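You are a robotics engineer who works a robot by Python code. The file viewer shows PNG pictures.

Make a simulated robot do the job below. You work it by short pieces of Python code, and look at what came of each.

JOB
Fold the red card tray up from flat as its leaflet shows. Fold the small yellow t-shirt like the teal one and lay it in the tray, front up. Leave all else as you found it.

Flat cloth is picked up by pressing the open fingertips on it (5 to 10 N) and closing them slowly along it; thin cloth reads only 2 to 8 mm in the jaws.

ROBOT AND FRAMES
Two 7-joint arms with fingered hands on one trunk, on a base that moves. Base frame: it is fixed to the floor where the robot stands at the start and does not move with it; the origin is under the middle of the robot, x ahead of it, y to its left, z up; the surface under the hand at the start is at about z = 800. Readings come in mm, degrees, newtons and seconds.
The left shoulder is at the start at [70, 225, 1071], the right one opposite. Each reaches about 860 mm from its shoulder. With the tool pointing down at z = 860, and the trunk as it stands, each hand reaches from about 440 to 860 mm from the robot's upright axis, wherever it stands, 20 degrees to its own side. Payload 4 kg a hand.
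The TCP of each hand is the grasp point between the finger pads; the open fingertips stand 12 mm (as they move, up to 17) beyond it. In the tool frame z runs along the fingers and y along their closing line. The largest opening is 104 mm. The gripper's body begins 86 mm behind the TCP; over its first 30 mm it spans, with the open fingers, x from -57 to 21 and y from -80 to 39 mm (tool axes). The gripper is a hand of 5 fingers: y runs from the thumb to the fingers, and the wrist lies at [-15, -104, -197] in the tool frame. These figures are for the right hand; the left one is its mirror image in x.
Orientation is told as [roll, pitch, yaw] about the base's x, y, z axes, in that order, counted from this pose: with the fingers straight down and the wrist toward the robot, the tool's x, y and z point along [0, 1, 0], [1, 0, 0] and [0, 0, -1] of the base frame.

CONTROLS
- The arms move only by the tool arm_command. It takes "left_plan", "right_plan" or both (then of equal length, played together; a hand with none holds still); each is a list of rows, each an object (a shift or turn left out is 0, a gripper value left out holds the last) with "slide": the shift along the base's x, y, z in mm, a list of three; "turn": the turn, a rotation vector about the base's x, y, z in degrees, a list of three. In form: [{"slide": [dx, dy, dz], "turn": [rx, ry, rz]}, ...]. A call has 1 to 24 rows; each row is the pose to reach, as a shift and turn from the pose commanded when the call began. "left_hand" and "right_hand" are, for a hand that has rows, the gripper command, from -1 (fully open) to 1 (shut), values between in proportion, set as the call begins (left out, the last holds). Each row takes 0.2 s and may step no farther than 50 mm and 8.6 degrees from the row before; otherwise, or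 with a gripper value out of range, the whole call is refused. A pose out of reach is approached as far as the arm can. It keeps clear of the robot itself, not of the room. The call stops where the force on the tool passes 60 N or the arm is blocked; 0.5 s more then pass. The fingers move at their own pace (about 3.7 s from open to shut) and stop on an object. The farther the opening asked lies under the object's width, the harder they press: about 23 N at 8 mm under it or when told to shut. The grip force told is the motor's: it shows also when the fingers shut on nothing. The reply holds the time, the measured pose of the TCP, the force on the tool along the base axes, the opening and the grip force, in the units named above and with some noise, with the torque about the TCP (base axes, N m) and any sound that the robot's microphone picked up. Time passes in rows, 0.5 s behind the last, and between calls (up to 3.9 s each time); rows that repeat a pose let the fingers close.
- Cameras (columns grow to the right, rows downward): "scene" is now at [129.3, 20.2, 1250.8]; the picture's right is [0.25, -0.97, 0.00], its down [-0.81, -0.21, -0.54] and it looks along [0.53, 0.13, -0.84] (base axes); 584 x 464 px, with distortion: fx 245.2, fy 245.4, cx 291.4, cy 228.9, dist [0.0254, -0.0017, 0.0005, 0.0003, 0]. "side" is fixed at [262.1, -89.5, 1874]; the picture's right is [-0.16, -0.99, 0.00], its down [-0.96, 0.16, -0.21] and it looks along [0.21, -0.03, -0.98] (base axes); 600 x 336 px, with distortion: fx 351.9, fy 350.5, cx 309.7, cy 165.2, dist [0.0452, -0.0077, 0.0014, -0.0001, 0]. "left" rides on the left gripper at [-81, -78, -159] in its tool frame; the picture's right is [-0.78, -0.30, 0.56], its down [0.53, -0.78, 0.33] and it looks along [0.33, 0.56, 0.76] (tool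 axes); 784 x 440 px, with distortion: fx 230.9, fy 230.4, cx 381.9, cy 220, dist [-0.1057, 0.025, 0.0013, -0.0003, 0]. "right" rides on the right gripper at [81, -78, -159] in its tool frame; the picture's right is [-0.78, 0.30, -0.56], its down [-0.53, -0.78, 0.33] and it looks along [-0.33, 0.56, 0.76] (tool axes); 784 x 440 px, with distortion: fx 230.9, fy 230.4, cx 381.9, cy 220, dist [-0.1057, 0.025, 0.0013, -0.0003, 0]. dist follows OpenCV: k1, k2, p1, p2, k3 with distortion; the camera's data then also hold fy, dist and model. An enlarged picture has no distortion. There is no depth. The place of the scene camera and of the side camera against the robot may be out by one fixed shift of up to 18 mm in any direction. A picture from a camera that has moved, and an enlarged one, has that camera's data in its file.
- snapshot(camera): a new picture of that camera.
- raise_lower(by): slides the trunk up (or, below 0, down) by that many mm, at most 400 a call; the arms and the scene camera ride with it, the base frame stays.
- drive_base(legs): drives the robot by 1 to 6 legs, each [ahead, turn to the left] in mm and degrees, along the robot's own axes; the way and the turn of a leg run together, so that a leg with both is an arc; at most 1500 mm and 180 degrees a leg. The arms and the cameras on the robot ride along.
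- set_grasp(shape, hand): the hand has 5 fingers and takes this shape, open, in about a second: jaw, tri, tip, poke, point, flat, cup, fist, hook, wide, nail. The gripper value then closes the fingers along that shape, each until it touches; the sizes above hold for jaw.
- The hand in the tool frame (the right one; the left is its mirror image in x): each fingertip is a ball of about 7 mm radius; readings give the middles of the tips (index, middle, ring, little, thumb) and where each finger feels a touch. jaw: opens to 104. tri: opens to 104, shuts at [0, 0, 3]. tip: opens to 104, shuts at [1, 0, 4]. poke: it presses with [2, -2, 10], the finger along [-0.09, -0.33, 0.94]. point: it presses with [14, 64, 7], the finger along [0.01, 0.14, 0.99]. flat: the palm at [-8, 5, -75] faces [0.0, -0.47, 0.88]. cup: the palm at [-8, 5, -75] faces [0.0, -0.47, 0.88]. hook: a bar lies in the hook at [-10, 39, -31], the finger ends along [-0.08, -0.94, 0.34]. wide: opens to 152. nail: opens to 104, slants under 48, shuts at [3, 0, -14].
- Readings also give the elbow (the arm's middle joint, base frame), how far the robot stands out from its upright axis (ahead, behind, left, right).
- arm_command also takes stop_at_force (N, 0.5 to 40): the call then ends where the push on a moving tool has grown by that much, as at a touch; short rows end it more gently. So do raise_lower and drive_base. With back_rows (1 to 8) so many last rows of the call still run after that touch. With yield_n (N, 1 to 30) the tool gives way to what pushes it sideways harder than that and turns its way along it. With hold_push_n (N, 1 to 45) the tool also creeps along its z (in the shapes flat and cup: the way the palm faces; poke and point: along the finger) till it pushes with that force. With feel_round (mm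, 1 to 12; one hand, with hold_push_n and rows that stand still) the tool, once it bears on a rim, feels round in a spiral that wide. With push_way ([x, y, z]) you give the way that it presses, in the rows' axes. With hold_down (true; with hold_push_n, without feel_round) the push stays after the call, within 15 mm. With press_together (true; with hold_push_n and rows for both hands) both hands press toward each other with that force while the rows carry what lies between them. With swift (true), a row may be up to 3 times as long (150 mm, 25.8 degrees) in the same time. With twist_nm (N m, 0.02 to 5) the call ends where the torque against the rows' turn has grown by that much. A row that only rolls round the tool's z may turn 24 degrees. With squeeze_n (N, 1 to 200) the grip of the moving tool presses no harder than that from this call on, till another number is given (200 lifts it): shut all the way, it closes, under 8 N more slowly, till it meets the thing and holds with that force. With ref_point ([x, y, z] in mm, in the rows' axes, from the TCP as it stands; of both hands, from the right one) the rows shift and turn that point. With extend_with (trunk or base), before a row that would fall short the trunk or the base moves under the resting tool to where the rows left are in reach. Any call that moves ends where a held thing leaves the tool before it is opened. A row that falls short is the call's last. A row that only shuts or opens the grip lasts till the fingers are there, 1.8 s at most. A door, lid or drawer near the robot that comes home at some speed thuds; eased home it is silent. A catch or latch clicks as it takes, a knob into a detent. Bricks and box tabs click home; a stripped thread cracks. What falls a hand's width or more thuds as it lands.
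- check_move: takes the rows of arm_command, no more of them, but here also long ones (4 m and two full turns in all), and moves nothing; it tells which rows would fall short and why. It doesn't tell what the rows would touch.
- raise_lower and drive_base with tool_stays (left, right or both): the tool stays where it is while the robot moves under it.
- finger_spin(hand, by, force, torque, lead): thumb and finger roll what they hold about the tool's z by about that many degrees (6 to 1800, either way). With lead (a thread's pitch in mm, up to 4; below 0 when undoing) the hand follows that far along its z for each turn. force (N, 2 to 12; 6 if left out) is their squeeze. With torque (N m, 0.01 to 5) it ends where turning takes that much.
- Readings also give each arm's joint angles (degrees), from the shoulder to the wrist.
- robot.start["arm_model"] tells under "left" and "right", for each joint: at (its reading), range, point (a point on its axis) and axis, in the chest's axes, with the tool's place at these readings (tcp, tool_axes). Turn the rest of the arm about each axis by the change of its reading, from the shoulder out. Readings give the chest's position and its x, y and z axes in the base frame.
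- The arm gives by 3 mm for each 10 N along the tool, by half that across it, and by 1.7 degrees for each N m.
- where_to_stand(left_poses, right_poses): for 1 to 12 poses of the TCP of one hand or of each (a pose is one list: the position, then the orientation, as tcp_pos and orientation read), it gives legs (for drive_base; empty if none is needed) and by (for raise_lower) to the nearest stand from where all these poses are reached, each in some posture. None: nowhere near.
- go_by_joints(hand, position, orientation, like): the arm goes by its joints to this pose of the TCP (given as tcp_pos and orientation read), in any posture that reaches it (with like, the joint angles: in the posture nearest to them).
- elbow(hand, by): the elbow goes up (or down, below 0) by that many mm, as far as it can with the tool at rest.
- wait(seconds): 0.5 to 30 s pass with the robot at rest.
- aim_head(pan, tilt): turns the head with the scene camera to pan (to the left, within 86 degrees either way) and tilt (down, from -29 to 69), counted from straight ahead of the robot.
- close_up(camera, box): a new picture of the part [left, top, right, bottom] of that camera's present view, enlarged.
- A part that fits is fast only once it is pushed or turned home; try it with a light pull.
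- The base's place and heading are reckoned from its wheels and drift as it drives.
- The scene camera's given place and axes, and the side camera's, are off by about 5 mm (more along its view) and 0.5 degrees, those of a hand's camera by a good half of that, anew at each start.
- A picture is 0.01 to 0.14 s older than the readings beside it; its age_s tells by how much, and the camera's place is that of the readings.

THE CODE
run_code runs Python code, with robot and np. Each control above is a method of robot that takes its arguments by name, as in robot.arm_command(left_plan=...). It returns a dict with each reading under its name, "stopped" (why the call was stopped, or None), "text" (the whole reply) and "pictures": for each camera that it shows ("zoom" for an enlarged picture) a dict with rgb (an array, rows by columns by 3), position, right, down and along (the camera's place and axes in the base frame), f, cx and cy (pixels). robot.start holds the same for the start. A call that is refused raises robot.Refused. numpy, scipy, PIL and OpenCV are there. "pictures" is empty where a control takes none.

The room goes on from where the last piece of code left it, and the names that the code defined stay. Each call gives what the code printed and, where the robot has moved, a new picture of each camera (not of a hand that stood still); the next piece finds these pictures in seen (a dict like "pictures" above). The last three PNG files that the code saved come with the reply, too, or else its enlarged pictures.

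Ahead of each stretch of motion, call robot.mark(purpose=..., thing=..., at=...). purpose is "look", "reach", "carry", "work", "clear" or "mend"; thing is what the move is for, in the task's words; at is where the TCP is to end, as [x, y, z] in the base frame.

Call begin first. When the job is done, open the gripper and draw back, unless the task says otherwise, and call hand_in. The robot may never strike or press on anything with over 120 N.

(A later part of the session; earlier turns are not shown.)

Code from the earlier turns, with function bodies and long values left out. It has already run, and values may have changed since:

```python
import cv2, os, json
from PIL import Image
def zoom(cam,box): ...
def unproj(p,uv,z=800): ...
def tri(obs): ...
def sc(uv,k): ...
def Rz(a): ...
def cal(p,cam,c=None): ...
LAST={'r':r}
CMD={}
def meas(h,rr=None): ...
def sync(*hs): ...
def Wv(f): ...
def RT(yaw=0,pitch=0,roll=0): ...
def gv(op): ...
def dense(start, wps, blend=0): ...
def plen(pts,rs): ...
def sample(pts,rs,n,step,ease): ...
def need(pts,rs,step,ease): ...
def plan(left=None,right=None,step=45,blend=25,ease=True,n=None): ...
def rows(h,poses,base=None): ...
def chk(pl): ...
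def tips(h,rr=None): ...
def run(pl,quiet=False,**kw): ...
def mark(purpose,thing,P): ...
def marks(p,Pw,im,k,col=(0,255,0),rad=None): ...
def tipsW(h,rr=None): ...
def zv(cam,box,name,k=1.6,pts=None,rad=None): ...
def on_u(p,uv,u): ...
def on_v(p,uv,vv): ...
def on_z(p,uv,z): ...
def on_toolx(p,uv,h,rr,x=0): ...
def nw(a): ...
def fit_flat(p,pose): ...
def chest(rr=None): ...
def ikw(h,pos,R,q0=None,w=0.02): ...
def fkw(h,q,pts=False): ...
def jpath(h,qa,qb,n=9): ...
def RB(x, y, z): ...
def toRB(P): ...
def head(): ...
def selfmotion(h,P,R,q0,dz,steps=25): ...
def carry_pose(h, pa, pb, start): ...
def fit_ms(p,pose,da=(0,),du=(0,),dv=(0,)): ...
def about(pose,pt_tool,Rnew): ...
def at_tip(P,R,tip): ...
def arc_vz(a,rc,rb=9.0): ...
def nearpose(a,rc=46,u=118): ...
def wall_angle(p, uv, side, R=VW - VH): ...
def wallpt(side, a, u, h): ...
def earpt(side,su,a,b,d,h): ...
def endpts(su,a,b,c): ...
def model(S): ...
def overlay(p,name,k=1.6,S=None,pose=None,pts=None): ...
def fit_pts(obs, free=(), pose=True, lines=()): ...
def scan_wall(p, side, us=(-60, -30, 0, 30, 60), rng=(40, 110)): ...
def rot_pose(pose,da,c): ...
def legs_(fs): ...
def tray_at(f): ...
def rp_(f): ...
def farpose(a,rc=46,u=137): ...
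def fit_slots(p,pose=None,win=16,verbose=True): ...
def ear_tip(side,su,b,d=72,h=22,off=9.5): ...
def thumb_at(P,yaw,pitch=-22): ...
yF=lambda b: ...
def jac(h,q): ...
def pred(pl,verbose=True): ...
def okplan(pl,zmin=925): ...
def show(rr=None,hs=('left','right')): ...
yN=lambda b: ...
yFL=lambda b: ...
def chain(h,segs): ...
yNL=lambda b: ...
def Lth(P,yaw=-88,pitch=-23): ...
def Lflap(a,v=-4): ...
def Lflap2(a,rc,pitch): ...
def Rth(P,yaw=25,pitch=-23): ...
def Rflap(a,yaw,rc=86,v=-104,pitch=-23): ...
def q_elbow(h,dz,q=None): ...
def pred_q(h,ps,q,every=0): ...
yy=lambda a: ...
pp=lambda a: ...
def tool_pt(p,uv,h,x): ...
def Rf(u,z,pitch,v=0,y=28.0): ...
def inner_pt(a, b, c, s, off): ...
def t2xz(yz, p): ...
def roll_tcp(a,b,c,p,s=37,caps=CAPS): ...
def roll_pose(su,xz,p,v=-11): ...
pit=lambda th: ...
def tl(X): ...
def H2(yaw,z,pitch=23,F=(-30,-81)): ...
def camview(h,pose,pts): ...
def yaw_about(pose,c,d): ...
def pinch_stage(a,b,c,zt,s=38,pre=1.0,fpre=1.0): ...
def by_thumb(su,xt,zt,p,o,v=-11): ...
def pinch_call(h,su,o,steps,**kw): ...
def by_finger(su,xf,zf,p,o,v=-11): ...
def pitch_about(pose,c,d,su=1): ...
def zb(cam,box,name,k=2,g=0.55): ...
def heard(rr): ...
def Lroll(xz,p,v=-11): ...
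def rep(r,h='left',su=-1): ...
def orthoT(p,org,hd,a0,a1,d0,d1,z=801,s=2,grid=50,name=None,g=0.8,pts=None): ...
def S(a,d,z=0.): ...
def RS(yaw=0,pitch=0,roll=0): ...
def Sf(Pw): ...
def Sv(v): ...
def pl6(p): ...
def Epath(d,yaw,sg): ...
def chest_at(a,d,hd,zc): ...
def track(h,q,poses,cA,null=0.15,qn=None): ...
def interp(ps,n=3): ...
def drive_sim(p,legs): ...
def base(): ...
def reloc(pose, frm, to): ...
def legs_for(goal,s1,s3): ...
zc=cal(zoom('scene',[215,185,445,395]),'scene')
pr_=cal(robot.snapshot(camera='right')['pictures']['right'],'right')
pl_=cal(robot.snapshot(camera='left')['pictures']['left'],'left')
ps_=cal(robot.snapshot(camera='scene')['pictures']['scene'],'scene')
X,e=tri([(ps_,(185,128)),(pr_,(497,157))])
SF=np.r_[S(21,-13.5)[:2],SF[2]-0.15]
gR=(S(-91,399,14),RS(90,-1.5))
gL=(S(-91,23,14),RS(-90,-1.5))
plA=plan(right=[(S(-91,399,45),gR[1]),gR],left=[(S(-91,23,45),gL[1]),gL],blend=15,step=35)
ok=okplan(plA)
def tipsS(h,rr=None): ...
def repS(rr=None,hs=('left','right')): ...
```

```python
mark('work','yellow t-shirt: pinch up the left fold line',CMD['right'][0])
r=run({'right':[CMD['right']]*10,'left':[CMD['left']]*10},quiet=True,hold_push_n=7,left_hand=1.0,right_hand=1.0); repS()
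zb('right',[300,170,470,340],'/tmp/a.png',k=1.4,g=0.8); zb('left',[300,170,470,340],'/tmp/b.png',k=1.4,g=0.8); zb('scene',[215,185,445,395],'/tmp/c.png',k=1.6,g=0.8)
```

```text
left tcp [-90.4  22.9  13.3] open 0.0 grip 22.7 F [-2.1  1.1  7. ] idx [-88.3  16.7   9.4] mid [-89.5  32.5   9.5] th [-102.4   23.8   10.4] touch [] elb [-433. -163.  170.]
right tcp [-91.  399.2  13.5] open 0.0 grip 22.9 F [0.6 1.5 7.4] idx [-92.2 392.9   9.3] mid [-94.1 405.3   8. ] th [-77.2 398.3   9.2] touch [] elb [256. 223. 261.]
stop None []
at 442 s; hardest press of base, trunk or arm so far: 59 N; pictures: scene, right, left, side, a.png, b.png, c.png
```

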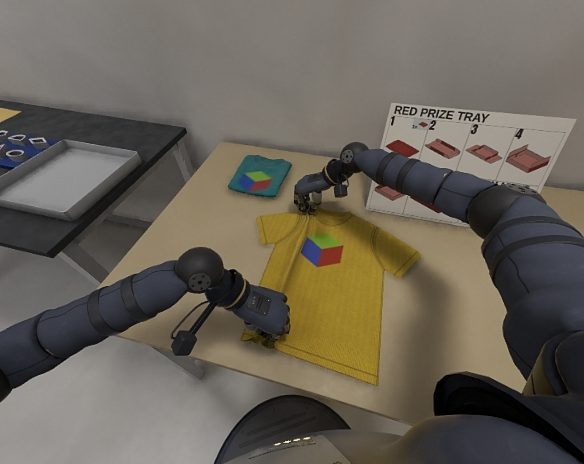

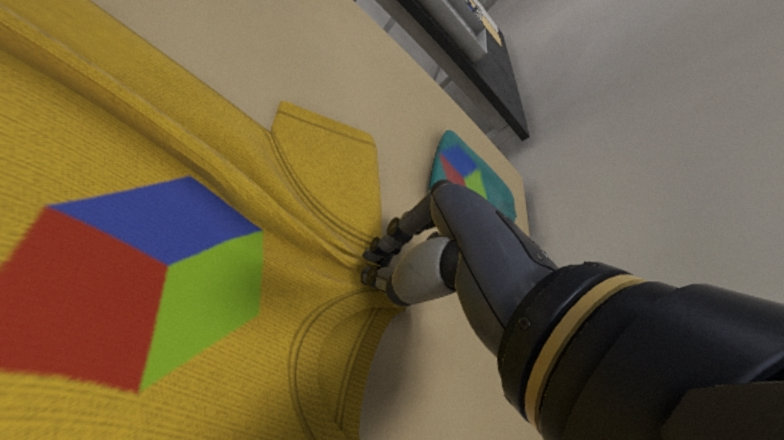

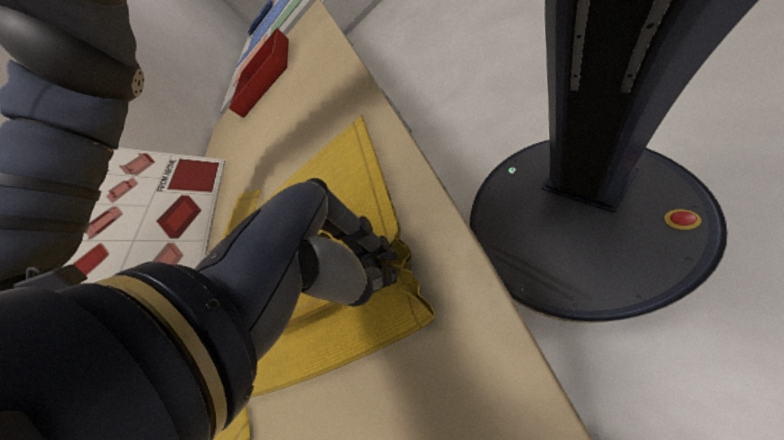

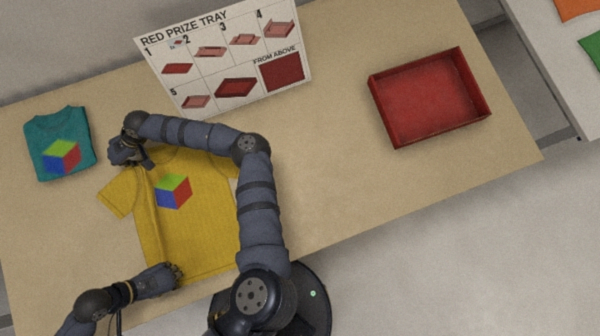

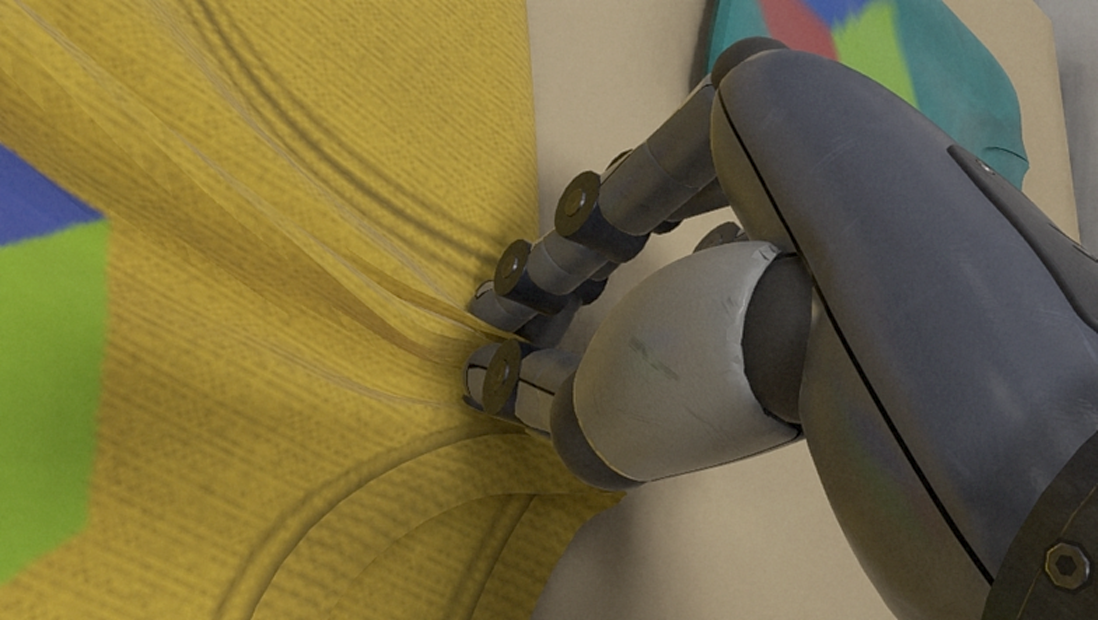

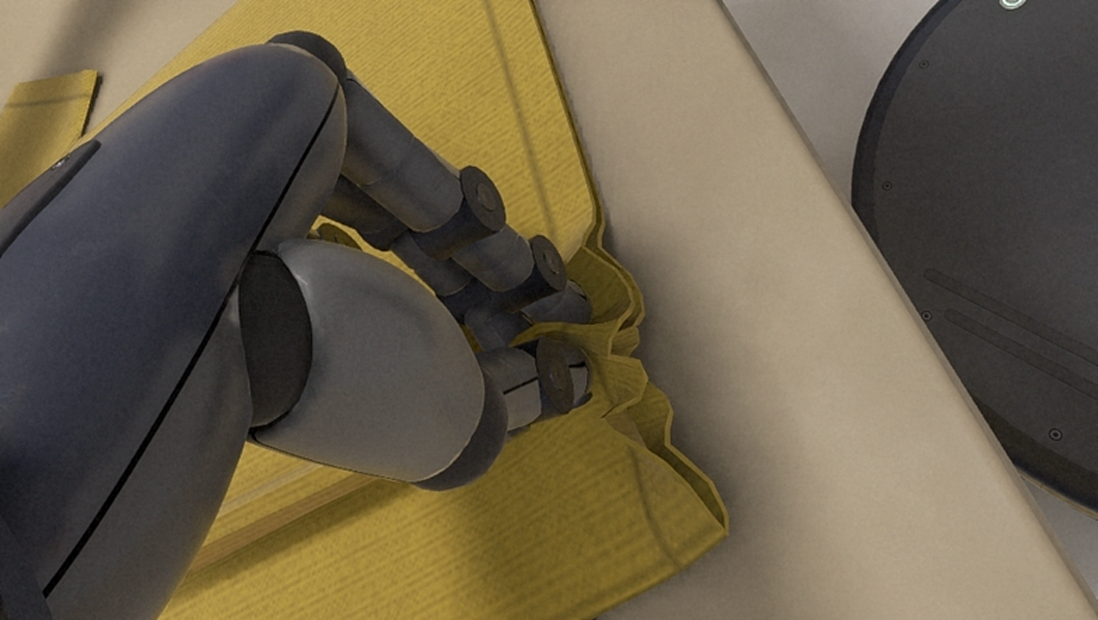

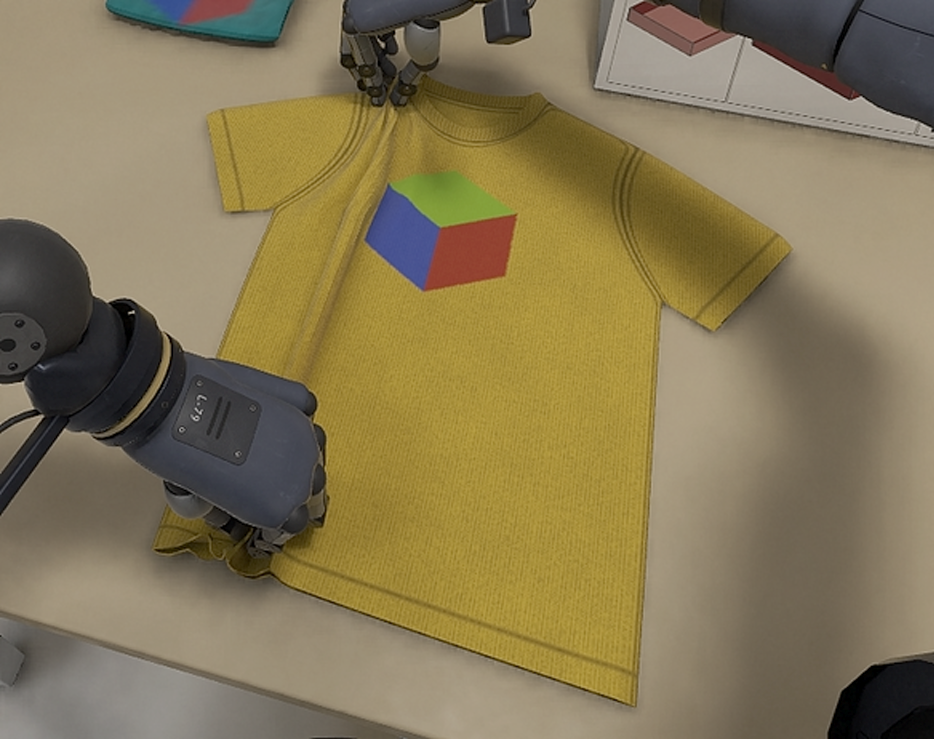

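```python
zb('left',[365,225,450,330],'/tmp/c.png',k=1.5,g=0.6)
up=lambda h,dz:(CMD[h][0]+np.array([0,0,dz]),CMD[h][1])
plA={h:[up(h,dz) for dz in (8,18,32,48,62)] for h in ('left','right')}
mark('work','yellow t-shirt: lift by the left fold line',plA['right'][-1][0])
r=run(plA,quiet=True); repS()
zb('left',[330,190,500,360],'/tmp/a.png',k=1.4,g=0.7); zb('scene',[200,165,430,385],'/tmp/b.png',k=1.6,g=0.8)
```

```text
left tcp [-90.2  22.5  70.4] open 0.0 grip 23.0 F [-0.6 -0.4 -3.4] idx [-88.1  16.3  66.6] mid [-89.3  32.1  66.5] th [-102.2   23.4   67.5] touch [] elb [-438. -147.  192.]
right tcp [-90.6 398.9  70.7] open 0.0 grip 22.4 F [ 1.   0.1 -0.8] idx [-91.8 392.5  66.5] mid [-93.7 404.9  65.2] th [-76.8 398.   66.5] touch [] elb [267. 227. 284.]
stop None []
at 444 s; hardest press of base, trunk or arm so far: 59 N; pictures: scene, right, left, side, c.png, a.png, b.png
```

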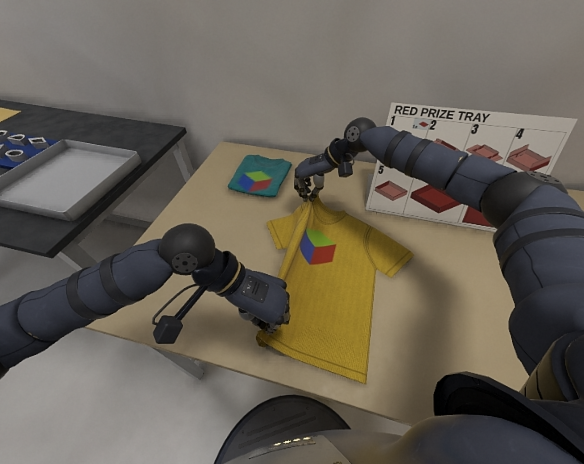

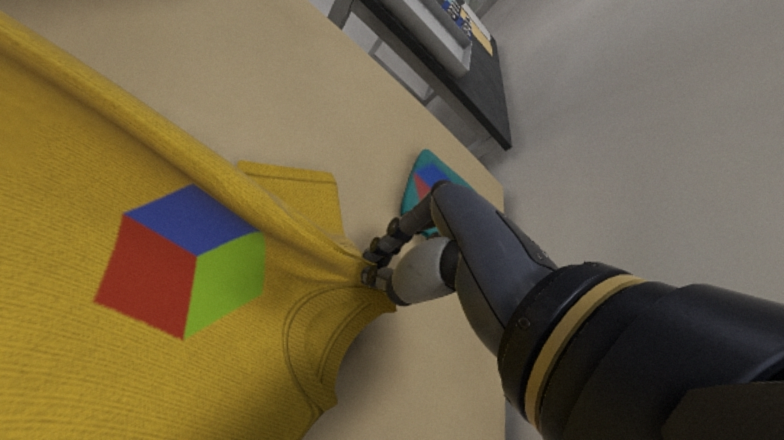

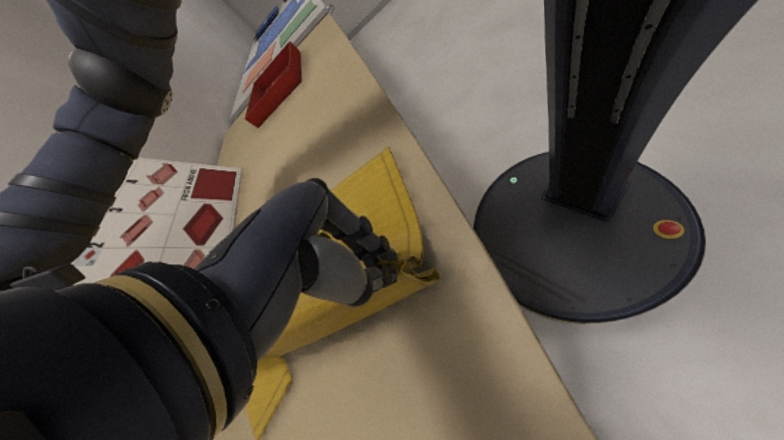

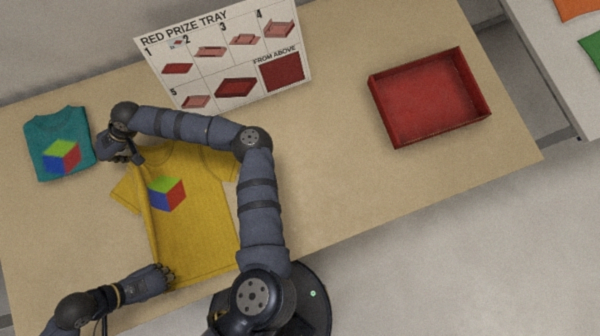

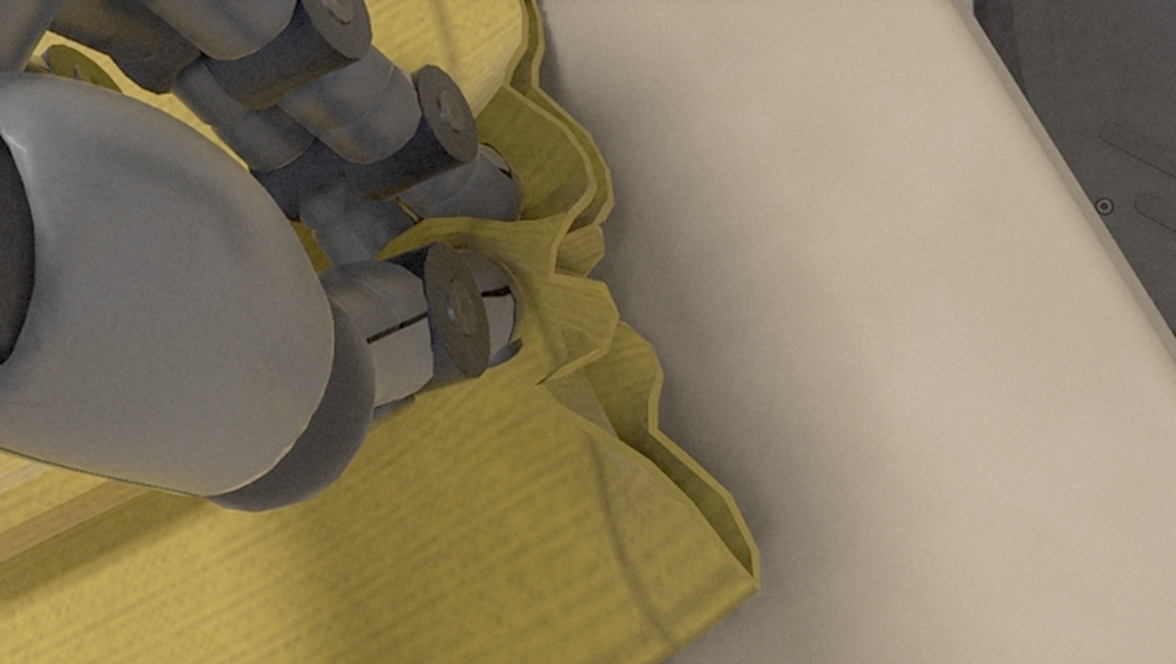

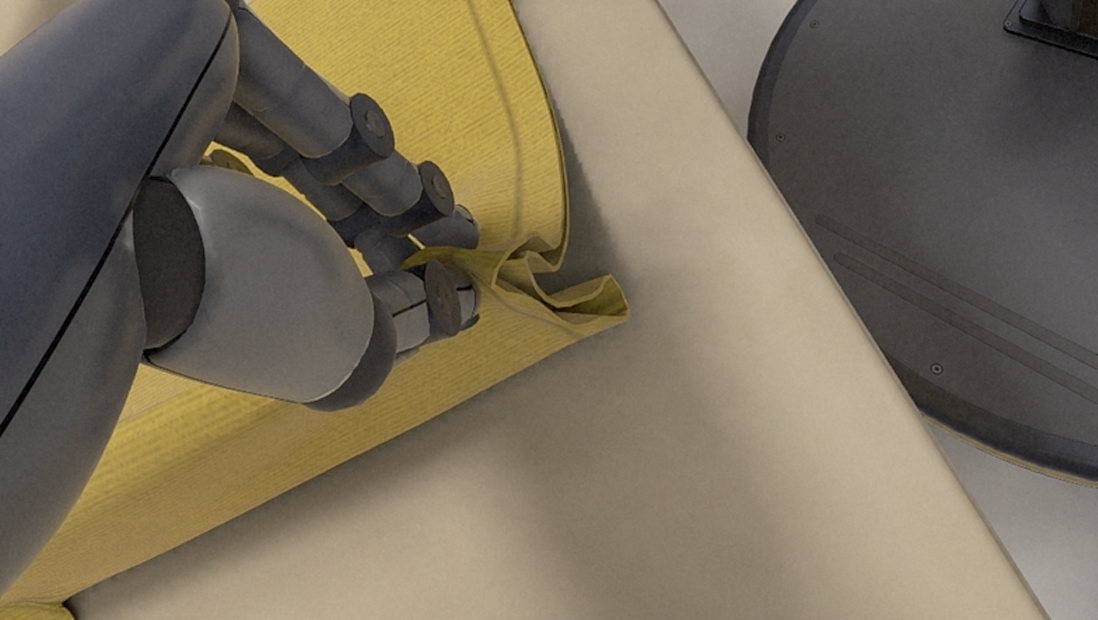

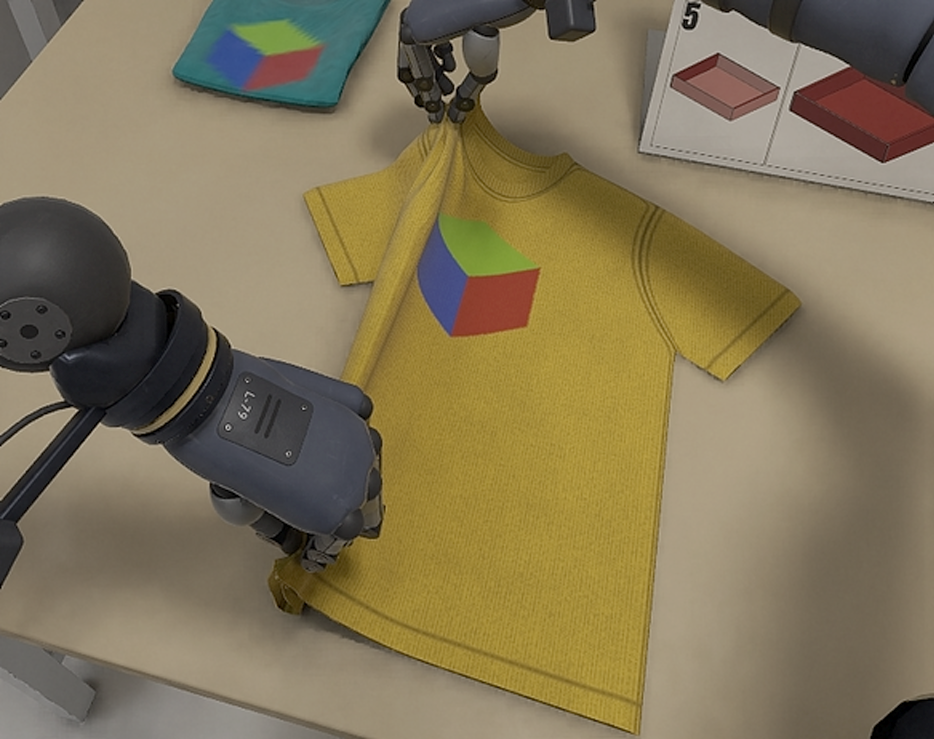

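```python
sync()
def line(a,z,dd=0.,pt=-1.5,span=379.,pL=None,aL=None,zL=None):
    dm=211+dd
    return (S(a if aL is None else aL,dm-span/2,z if zL is None else zL),RS(-90,(-1.5-(pt+1.5)) if pL is None else pL)),(S(a,dm+span/2,z),RS(90,pt))
def plan2(wps,**kw): return plan(left=[w[0] for w in wps],right=[w[1] for w in wps],**kw)
plA=plan2([line(-95,200,-5),line(-115,375,-10)],step=36,blend=40)
ok=okplan(plA); print(len(plA['left']),ok)
if ok:
    mark('work','yellow t-shirt: lift by the left fold line',plA['right'][-1][0])
    r=run(plA,quiet=True); repS()
    zb('side',[40,90,280,300],'/tmp/a.png',k=1.6,g=0.8)
```

```text
forecast left elbow z min/max 1000.0 1169.0 end [ -16.  601. 1169.] q2 max 25.0 q end [ 89.  18. -47. 111. 120. -92. -16.]
 forecast right elbow z min/max 1092.0 1222.0 end [ 438.   38. 1222.] q2 max 47.0 q end [101.  37. -69.  63. 106. -85. -29.]
10 True
left tcp [-115.2   11.7  375.5] open 0.0 grip 23.0 F [-0.7  0.8 -4.2] idx [-113.1    5.5  371.7] mid [-114.3   21.3  371.6] th [-127.2   12.6  372.6] touch [] elb [-439.  -74.  369.]
right tcp [-115.1  390.8  375.5] open 0.0 grip 23.3 F [ 0.5  0.4 -1. ] idx [-116.3  384.4  371.3] mid [-118.2  396.8  370. ] th [-101.3  389.9  371.2] touch [] elb [211. 239. 422.]
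stop None []
at 448 s; hardest press of base, trunk or arm so far: 59 N; pictures: scene, right, left, side, a.png
```

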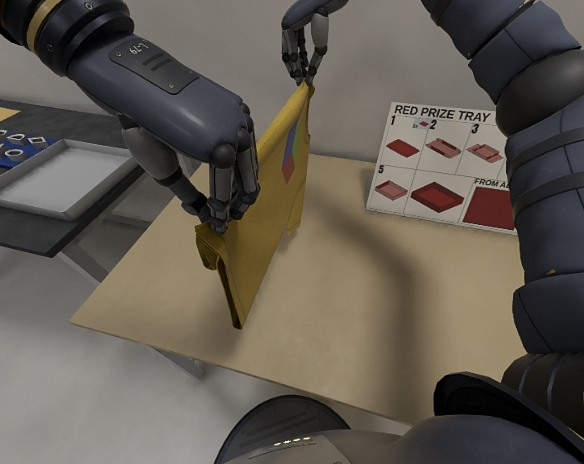

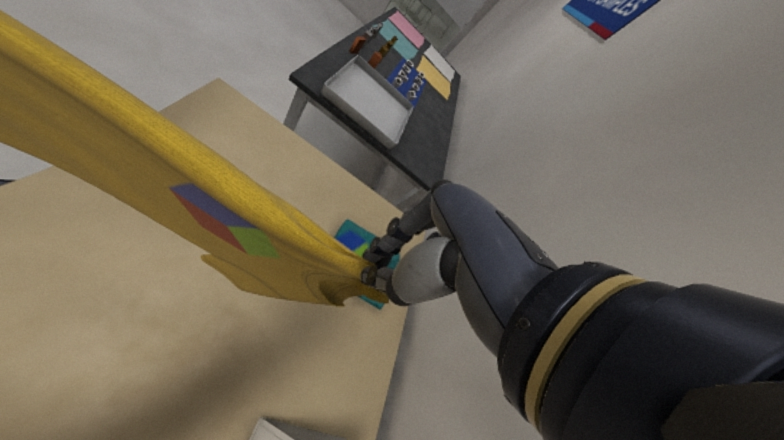

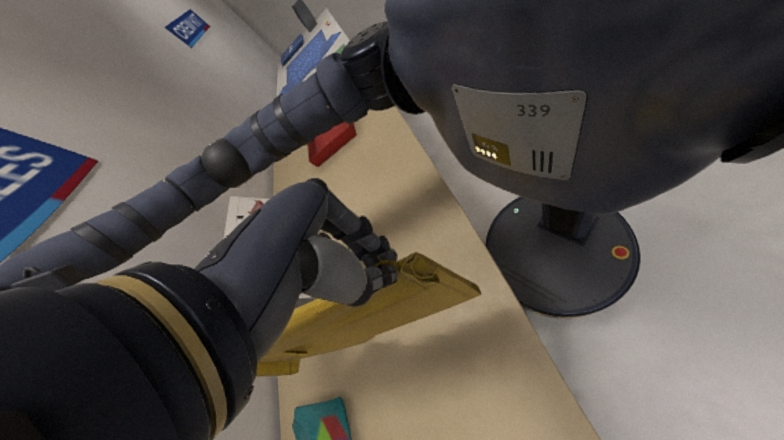

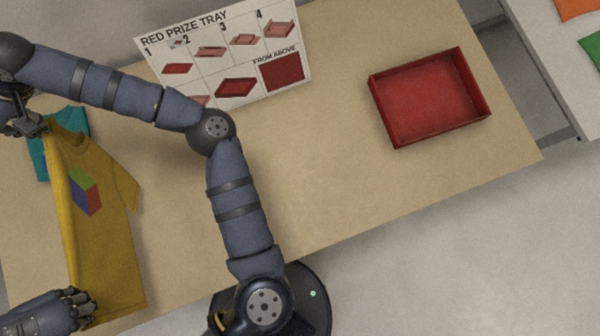

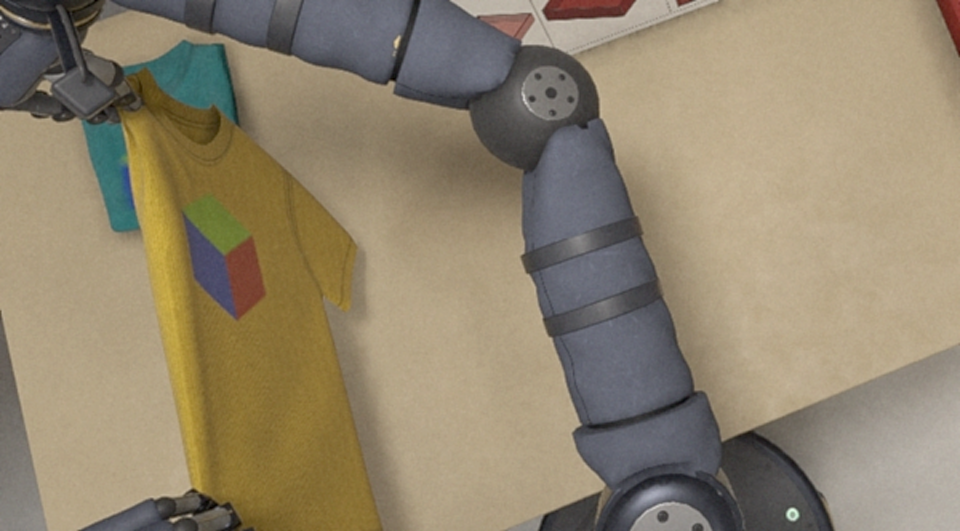

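```python
z1=zb('scene',[170,170,340,340],'/tmp/a.png',k=1.8,g=0.7); z2=zb('left',[240,230,500,390],'/tmp/b.png',k=1.5,g=0.7); z3=zb('right',[150,170,410,330],'/tmp/c.png',k=1.5,g=0.7)
```

```text
at 448 s; hardest press of base, trunk or arm so far: 59 N; pictures: a.png, b.png, c.png
```

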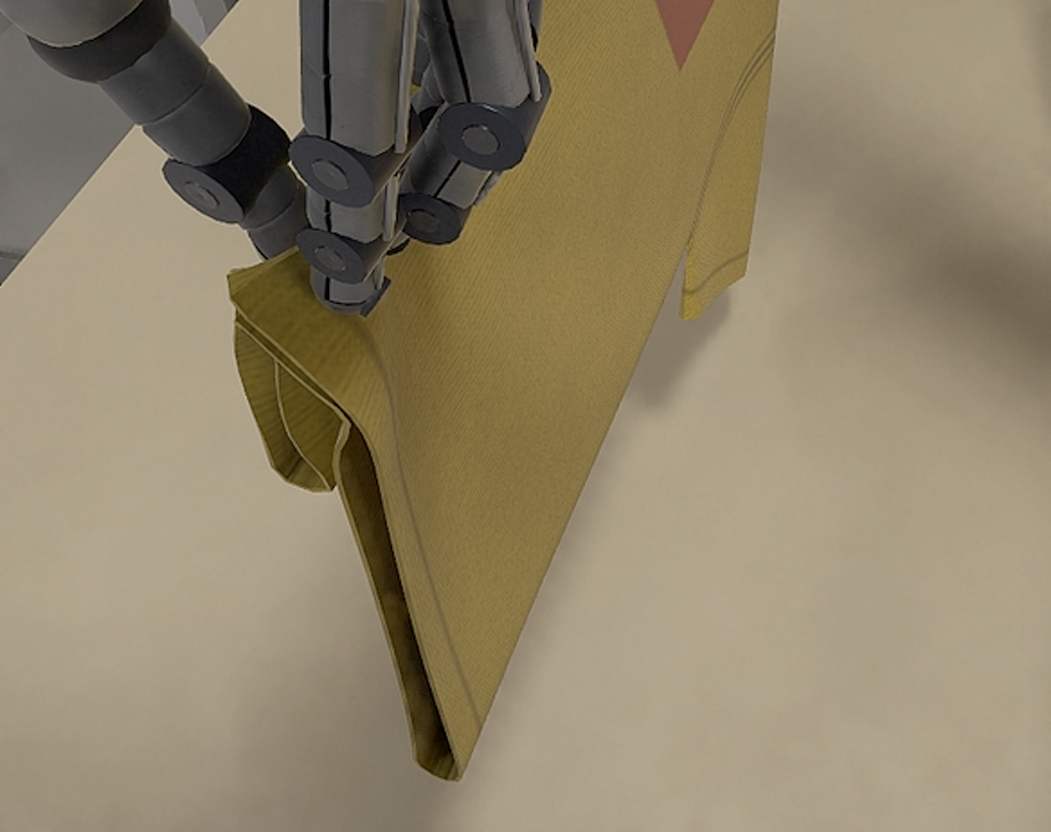

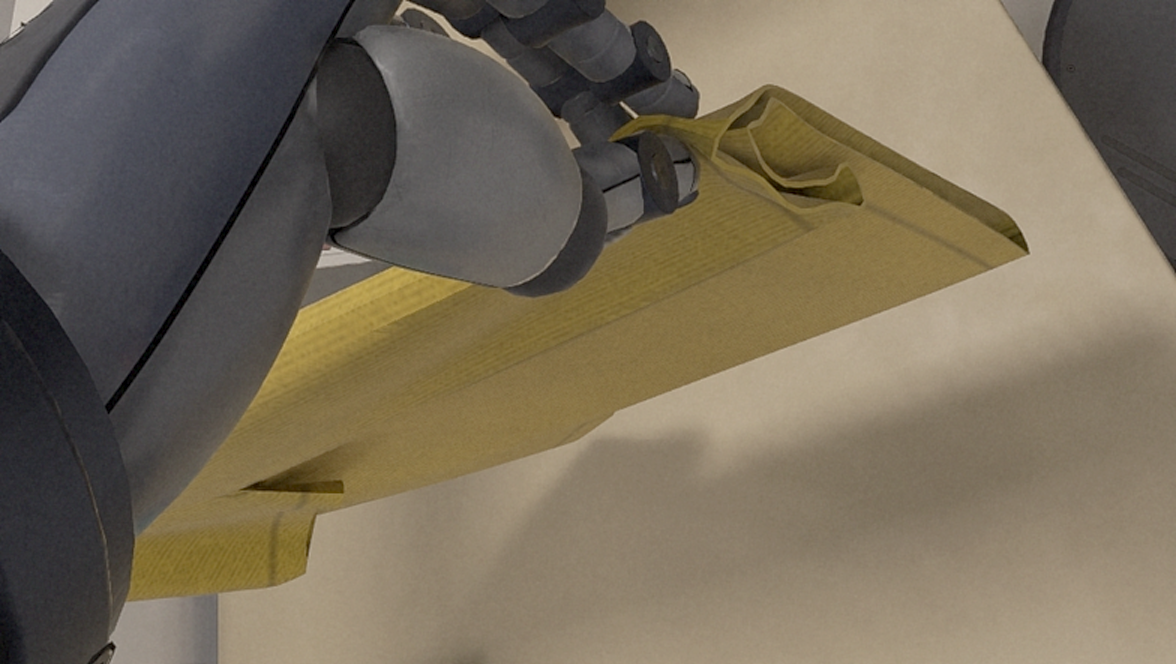

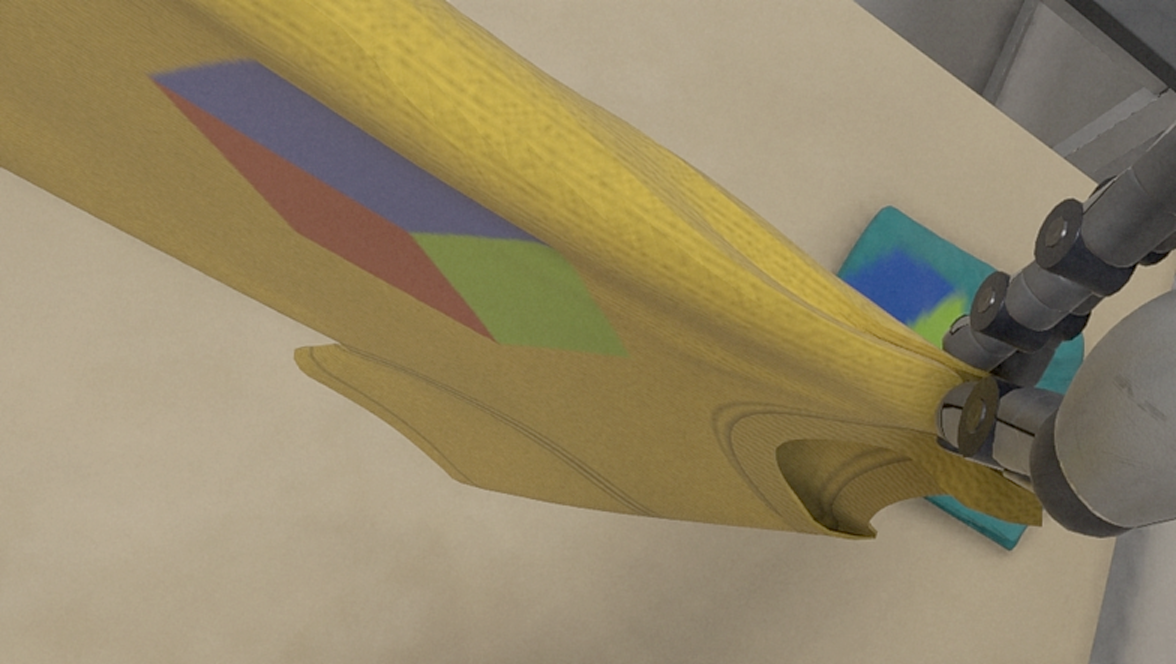

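```python
for nm,o in [('hem corner low',[(z1,sc((460,778),1.8)),(z2,sc((1028,252),1.5))]),('sleeve tip',[(z1,sc((746,276),1.8)),(z3,sc((462,482),1.5))]),('sleeve low corner',[(z1,sc((690,320),1.8)),(z3,sc((296,355),1.5))]),('logo bottom',[(z1,sc((680,70),1.8)),(z3,sc((152,76),1.5))]),('flap corner',[(z1,sc((332,488),1.8)),(z2,sc((862,203),1.5))])]:
    X,e=tri(o); print(nm,Sf(X).round(),e)
print(Sf(z1['position']),Sf(z2['position']),Sf(z3['position']))
# side camera: shirt frame in its own (start) coordinates
SIDE=np.array([205.,208.5,12.7])
def side2odo(p):
    q=dict(p); Rr=Rz(SF[2]-SIDE[2]); q['position']=np.r_[SF[:2],0]+Rr@(np.array(p['position'])-np.r_[SIDE[:2],0])
    for k in ('right','down','along'): q[k]=Rr@np.array(p[k])
    return q
z4=side2odo(cal(zoom('side',[20,100,220,330]),'side')); print(Sf(z4['position']))
im=cv2.resize(z4['rgb'],None,fx=2,fy=2,interpolation=cv2.INTER_CUBIC); Image.fromarray(im).save('/tmp/a.png')
```

```text
hem corner low [-126.   -7.  114.] [2.5, 2.5]
sleeve tip [-92. 314.  38.] [2.0, 2.0]
sleeve low corner [-104.  234.   92.] [1.8, 1.8]
logo bottom [-106.  203.  276.] [10.4, 10.4]
flap corner [-130.   -2.  299.] [2.2, 2.2]
[  -8.30437099 -124.96234194  549.39270714] [-200.85348415  -70.95846641  535.20946213] [-30.77294445 309.38345645 537.65116693]
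[ 314.44614111  -15.08184178 1072.79281439]
at 448 s; hardest press of base, trunk or arm so far: 59 N; pictures: a.png
```

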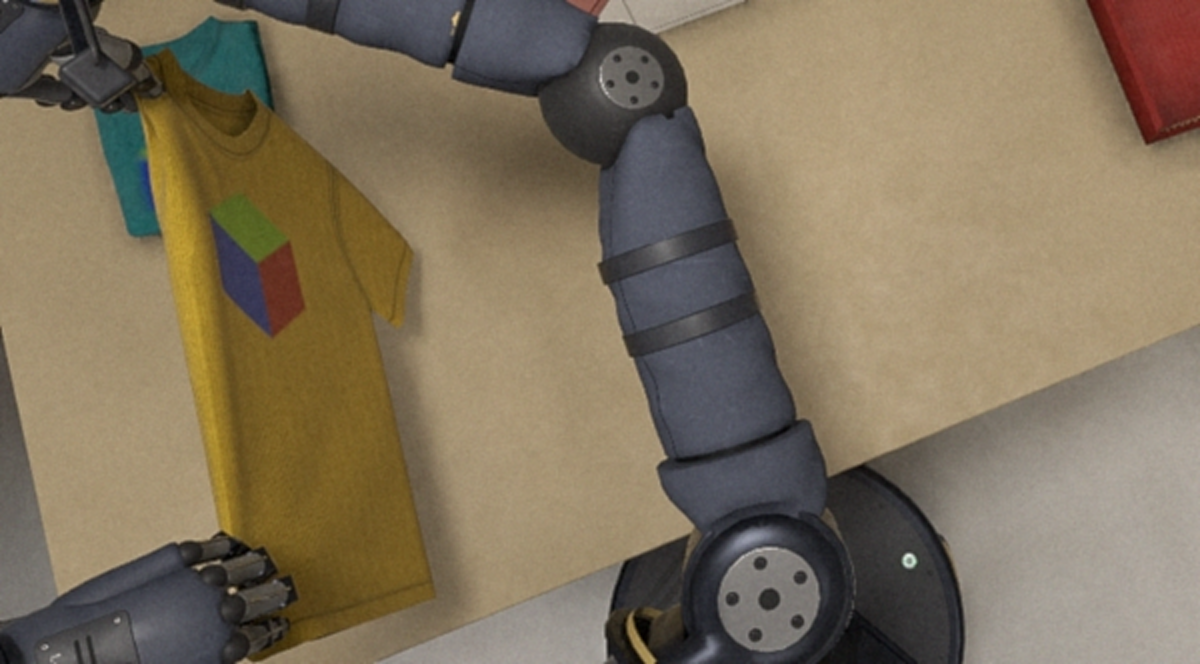

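```python
plA=plan2([line(-95,345,-10),line(135,150,-10)],step=28,blend=20)
ok=okplan(plA); print(len(plA['left']),ok)
if ok:
    mark('work','yellow t-shirt: lay its right side down for the second fold',plA['right'][-1][0])
    r=run(plA,quiet=True); repS()
    z1=zb('scene',[200,170,460,410],'/tmp/a.png',k=1.8,g=0.7); z2=zb('left',[240,170,540,420],'/tmp/b.png',k=1.5,g=0.7)
```

```text
forecast left elbow z min/max 1072.0 1162.0 end [  97.  460. 1072.] q2 max 18.0 q end [ 74. -13. -84. 109.  78. -66.  -1.]
 forecast right elbow z min/max 1138.0 1214.0 end [ 397. -185. 1138.] q2 max 78.0 q end [ 72.  78. -70.  87. 118. -69. -58.]
14 True
left tcp [135.3  11.8 150. ] open 0.0 grip 23.1 F [-1.3 -0.4 -1. ] idx [137.4   5.6 146.2] mid [136.2  21.4 146.1] th [123.2  12.7 147.1] touch [] elb [-284.   13.  336.]
right tcp [135.2 390.5 149.5] open 0.0 grip 22.9 F [ 0.4 -0.4 -0.3] idx [134.  384.  145.3] mid [132.  396.4 144. ] th [149.  389.5 145.2] touch [] elb [420. 149. 336.]
stop None []
at 451 s; hardest press of base, trunk or arm so far: 59 N; pictures: scene, right, left, side, a.png, b.png
```

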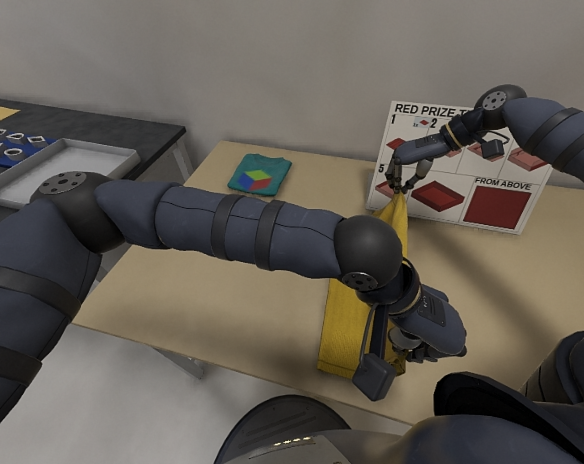

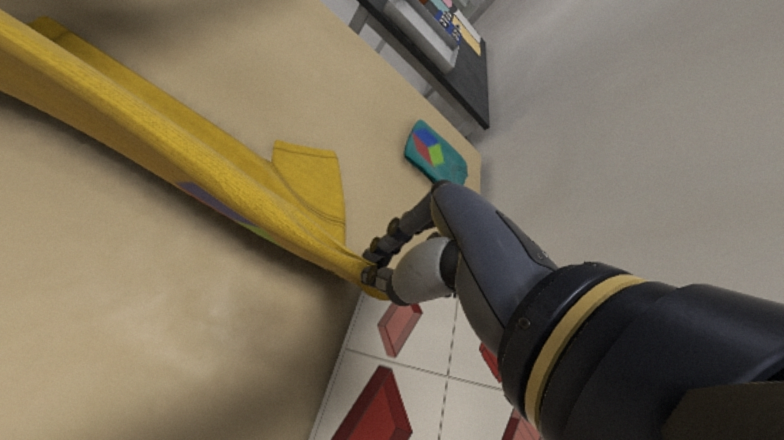

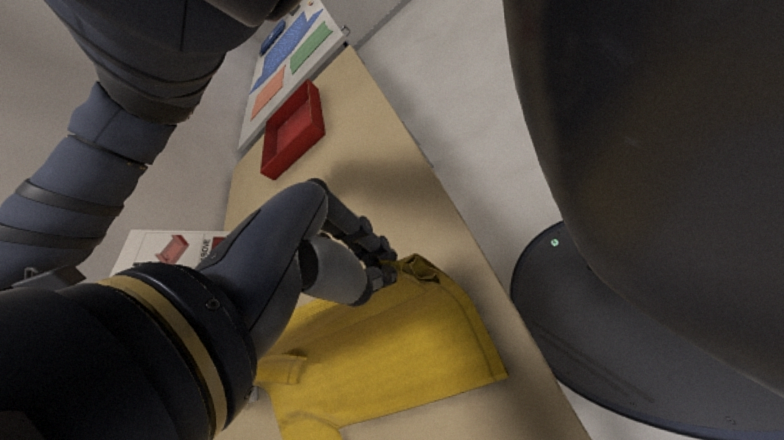

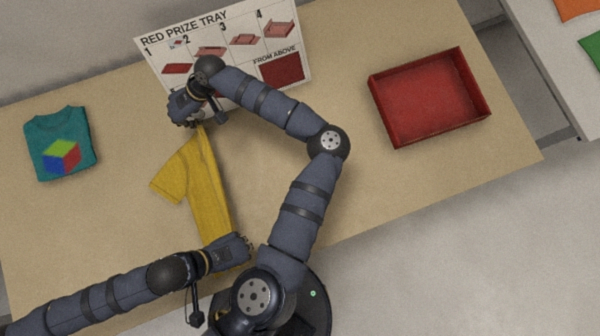

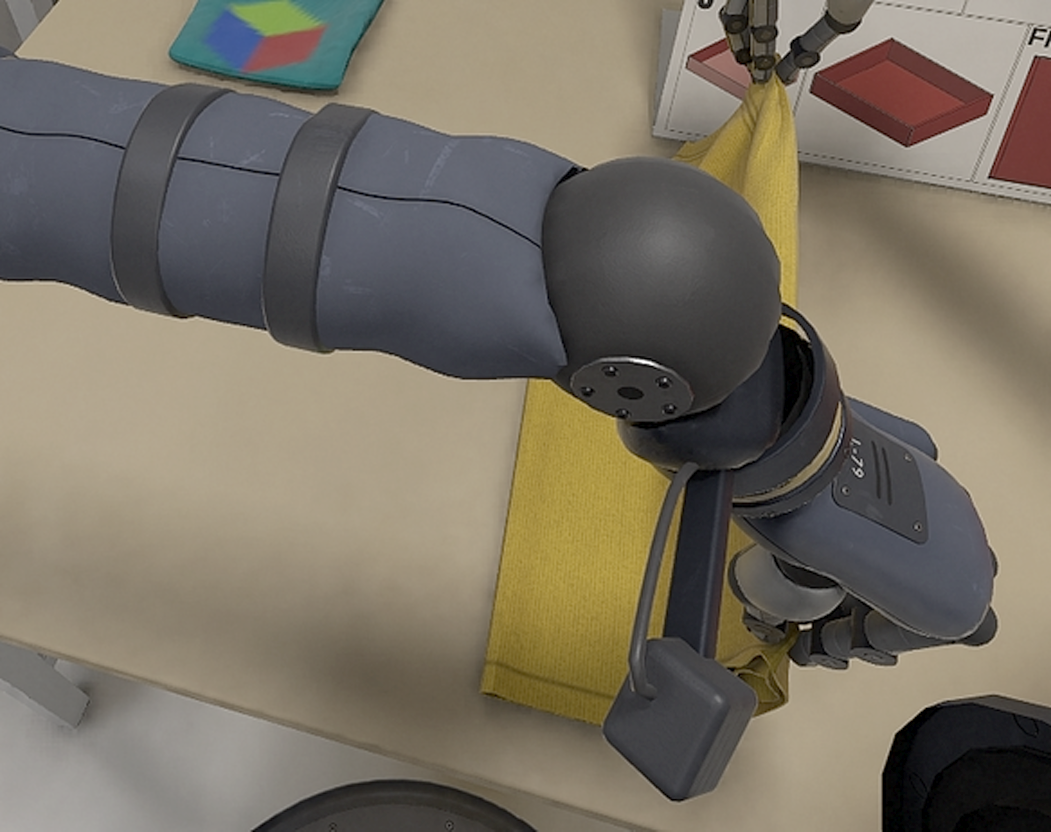

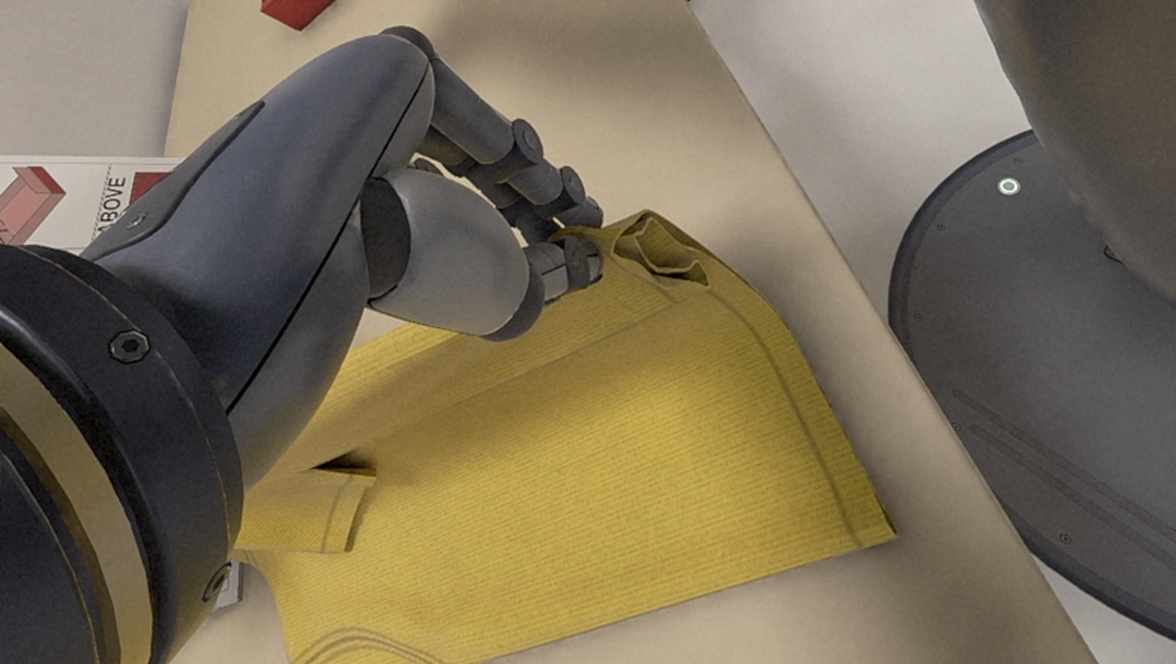

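```python
def snap(c):
    p=cal(robot.snapshot(camera=c)['pictures'][c],c); return side2odo(p) if c=='side' else p
def zm(c,box):
    p=cal(zoom(c,box),c); return side2odo(p) if c=='side' else p
def multi(ps,a0,a1,d0,d1,z=803,s=1.5,name='/tmp/a.png',pts=None):
    ims=[]
    for p in ps:
        orthoT(p,SF[:2],SF[2],a0,a1,d0,d1,z=z,s=s,name='/tmp/_t.png',pts=pts); ims.append(np.array(Image.open('/tmp/_t.png')))
    Image.fromarray(np.hstack(ims)).save(name)
multi([zm('side',[120,110,290,290]),zm('right',[0,0,400,320]),snap('left')],-150,170,-60,480,s=1.4,name='/tmp/b.png')
zb('left',[230,300,380,440],'/tmp/c.png',k=1.5,g=0.7)
```

```text
at 451 s; hardest press of base, trunk or arm so far: 59 N; pictures: _t.png, b.png, c.png
```

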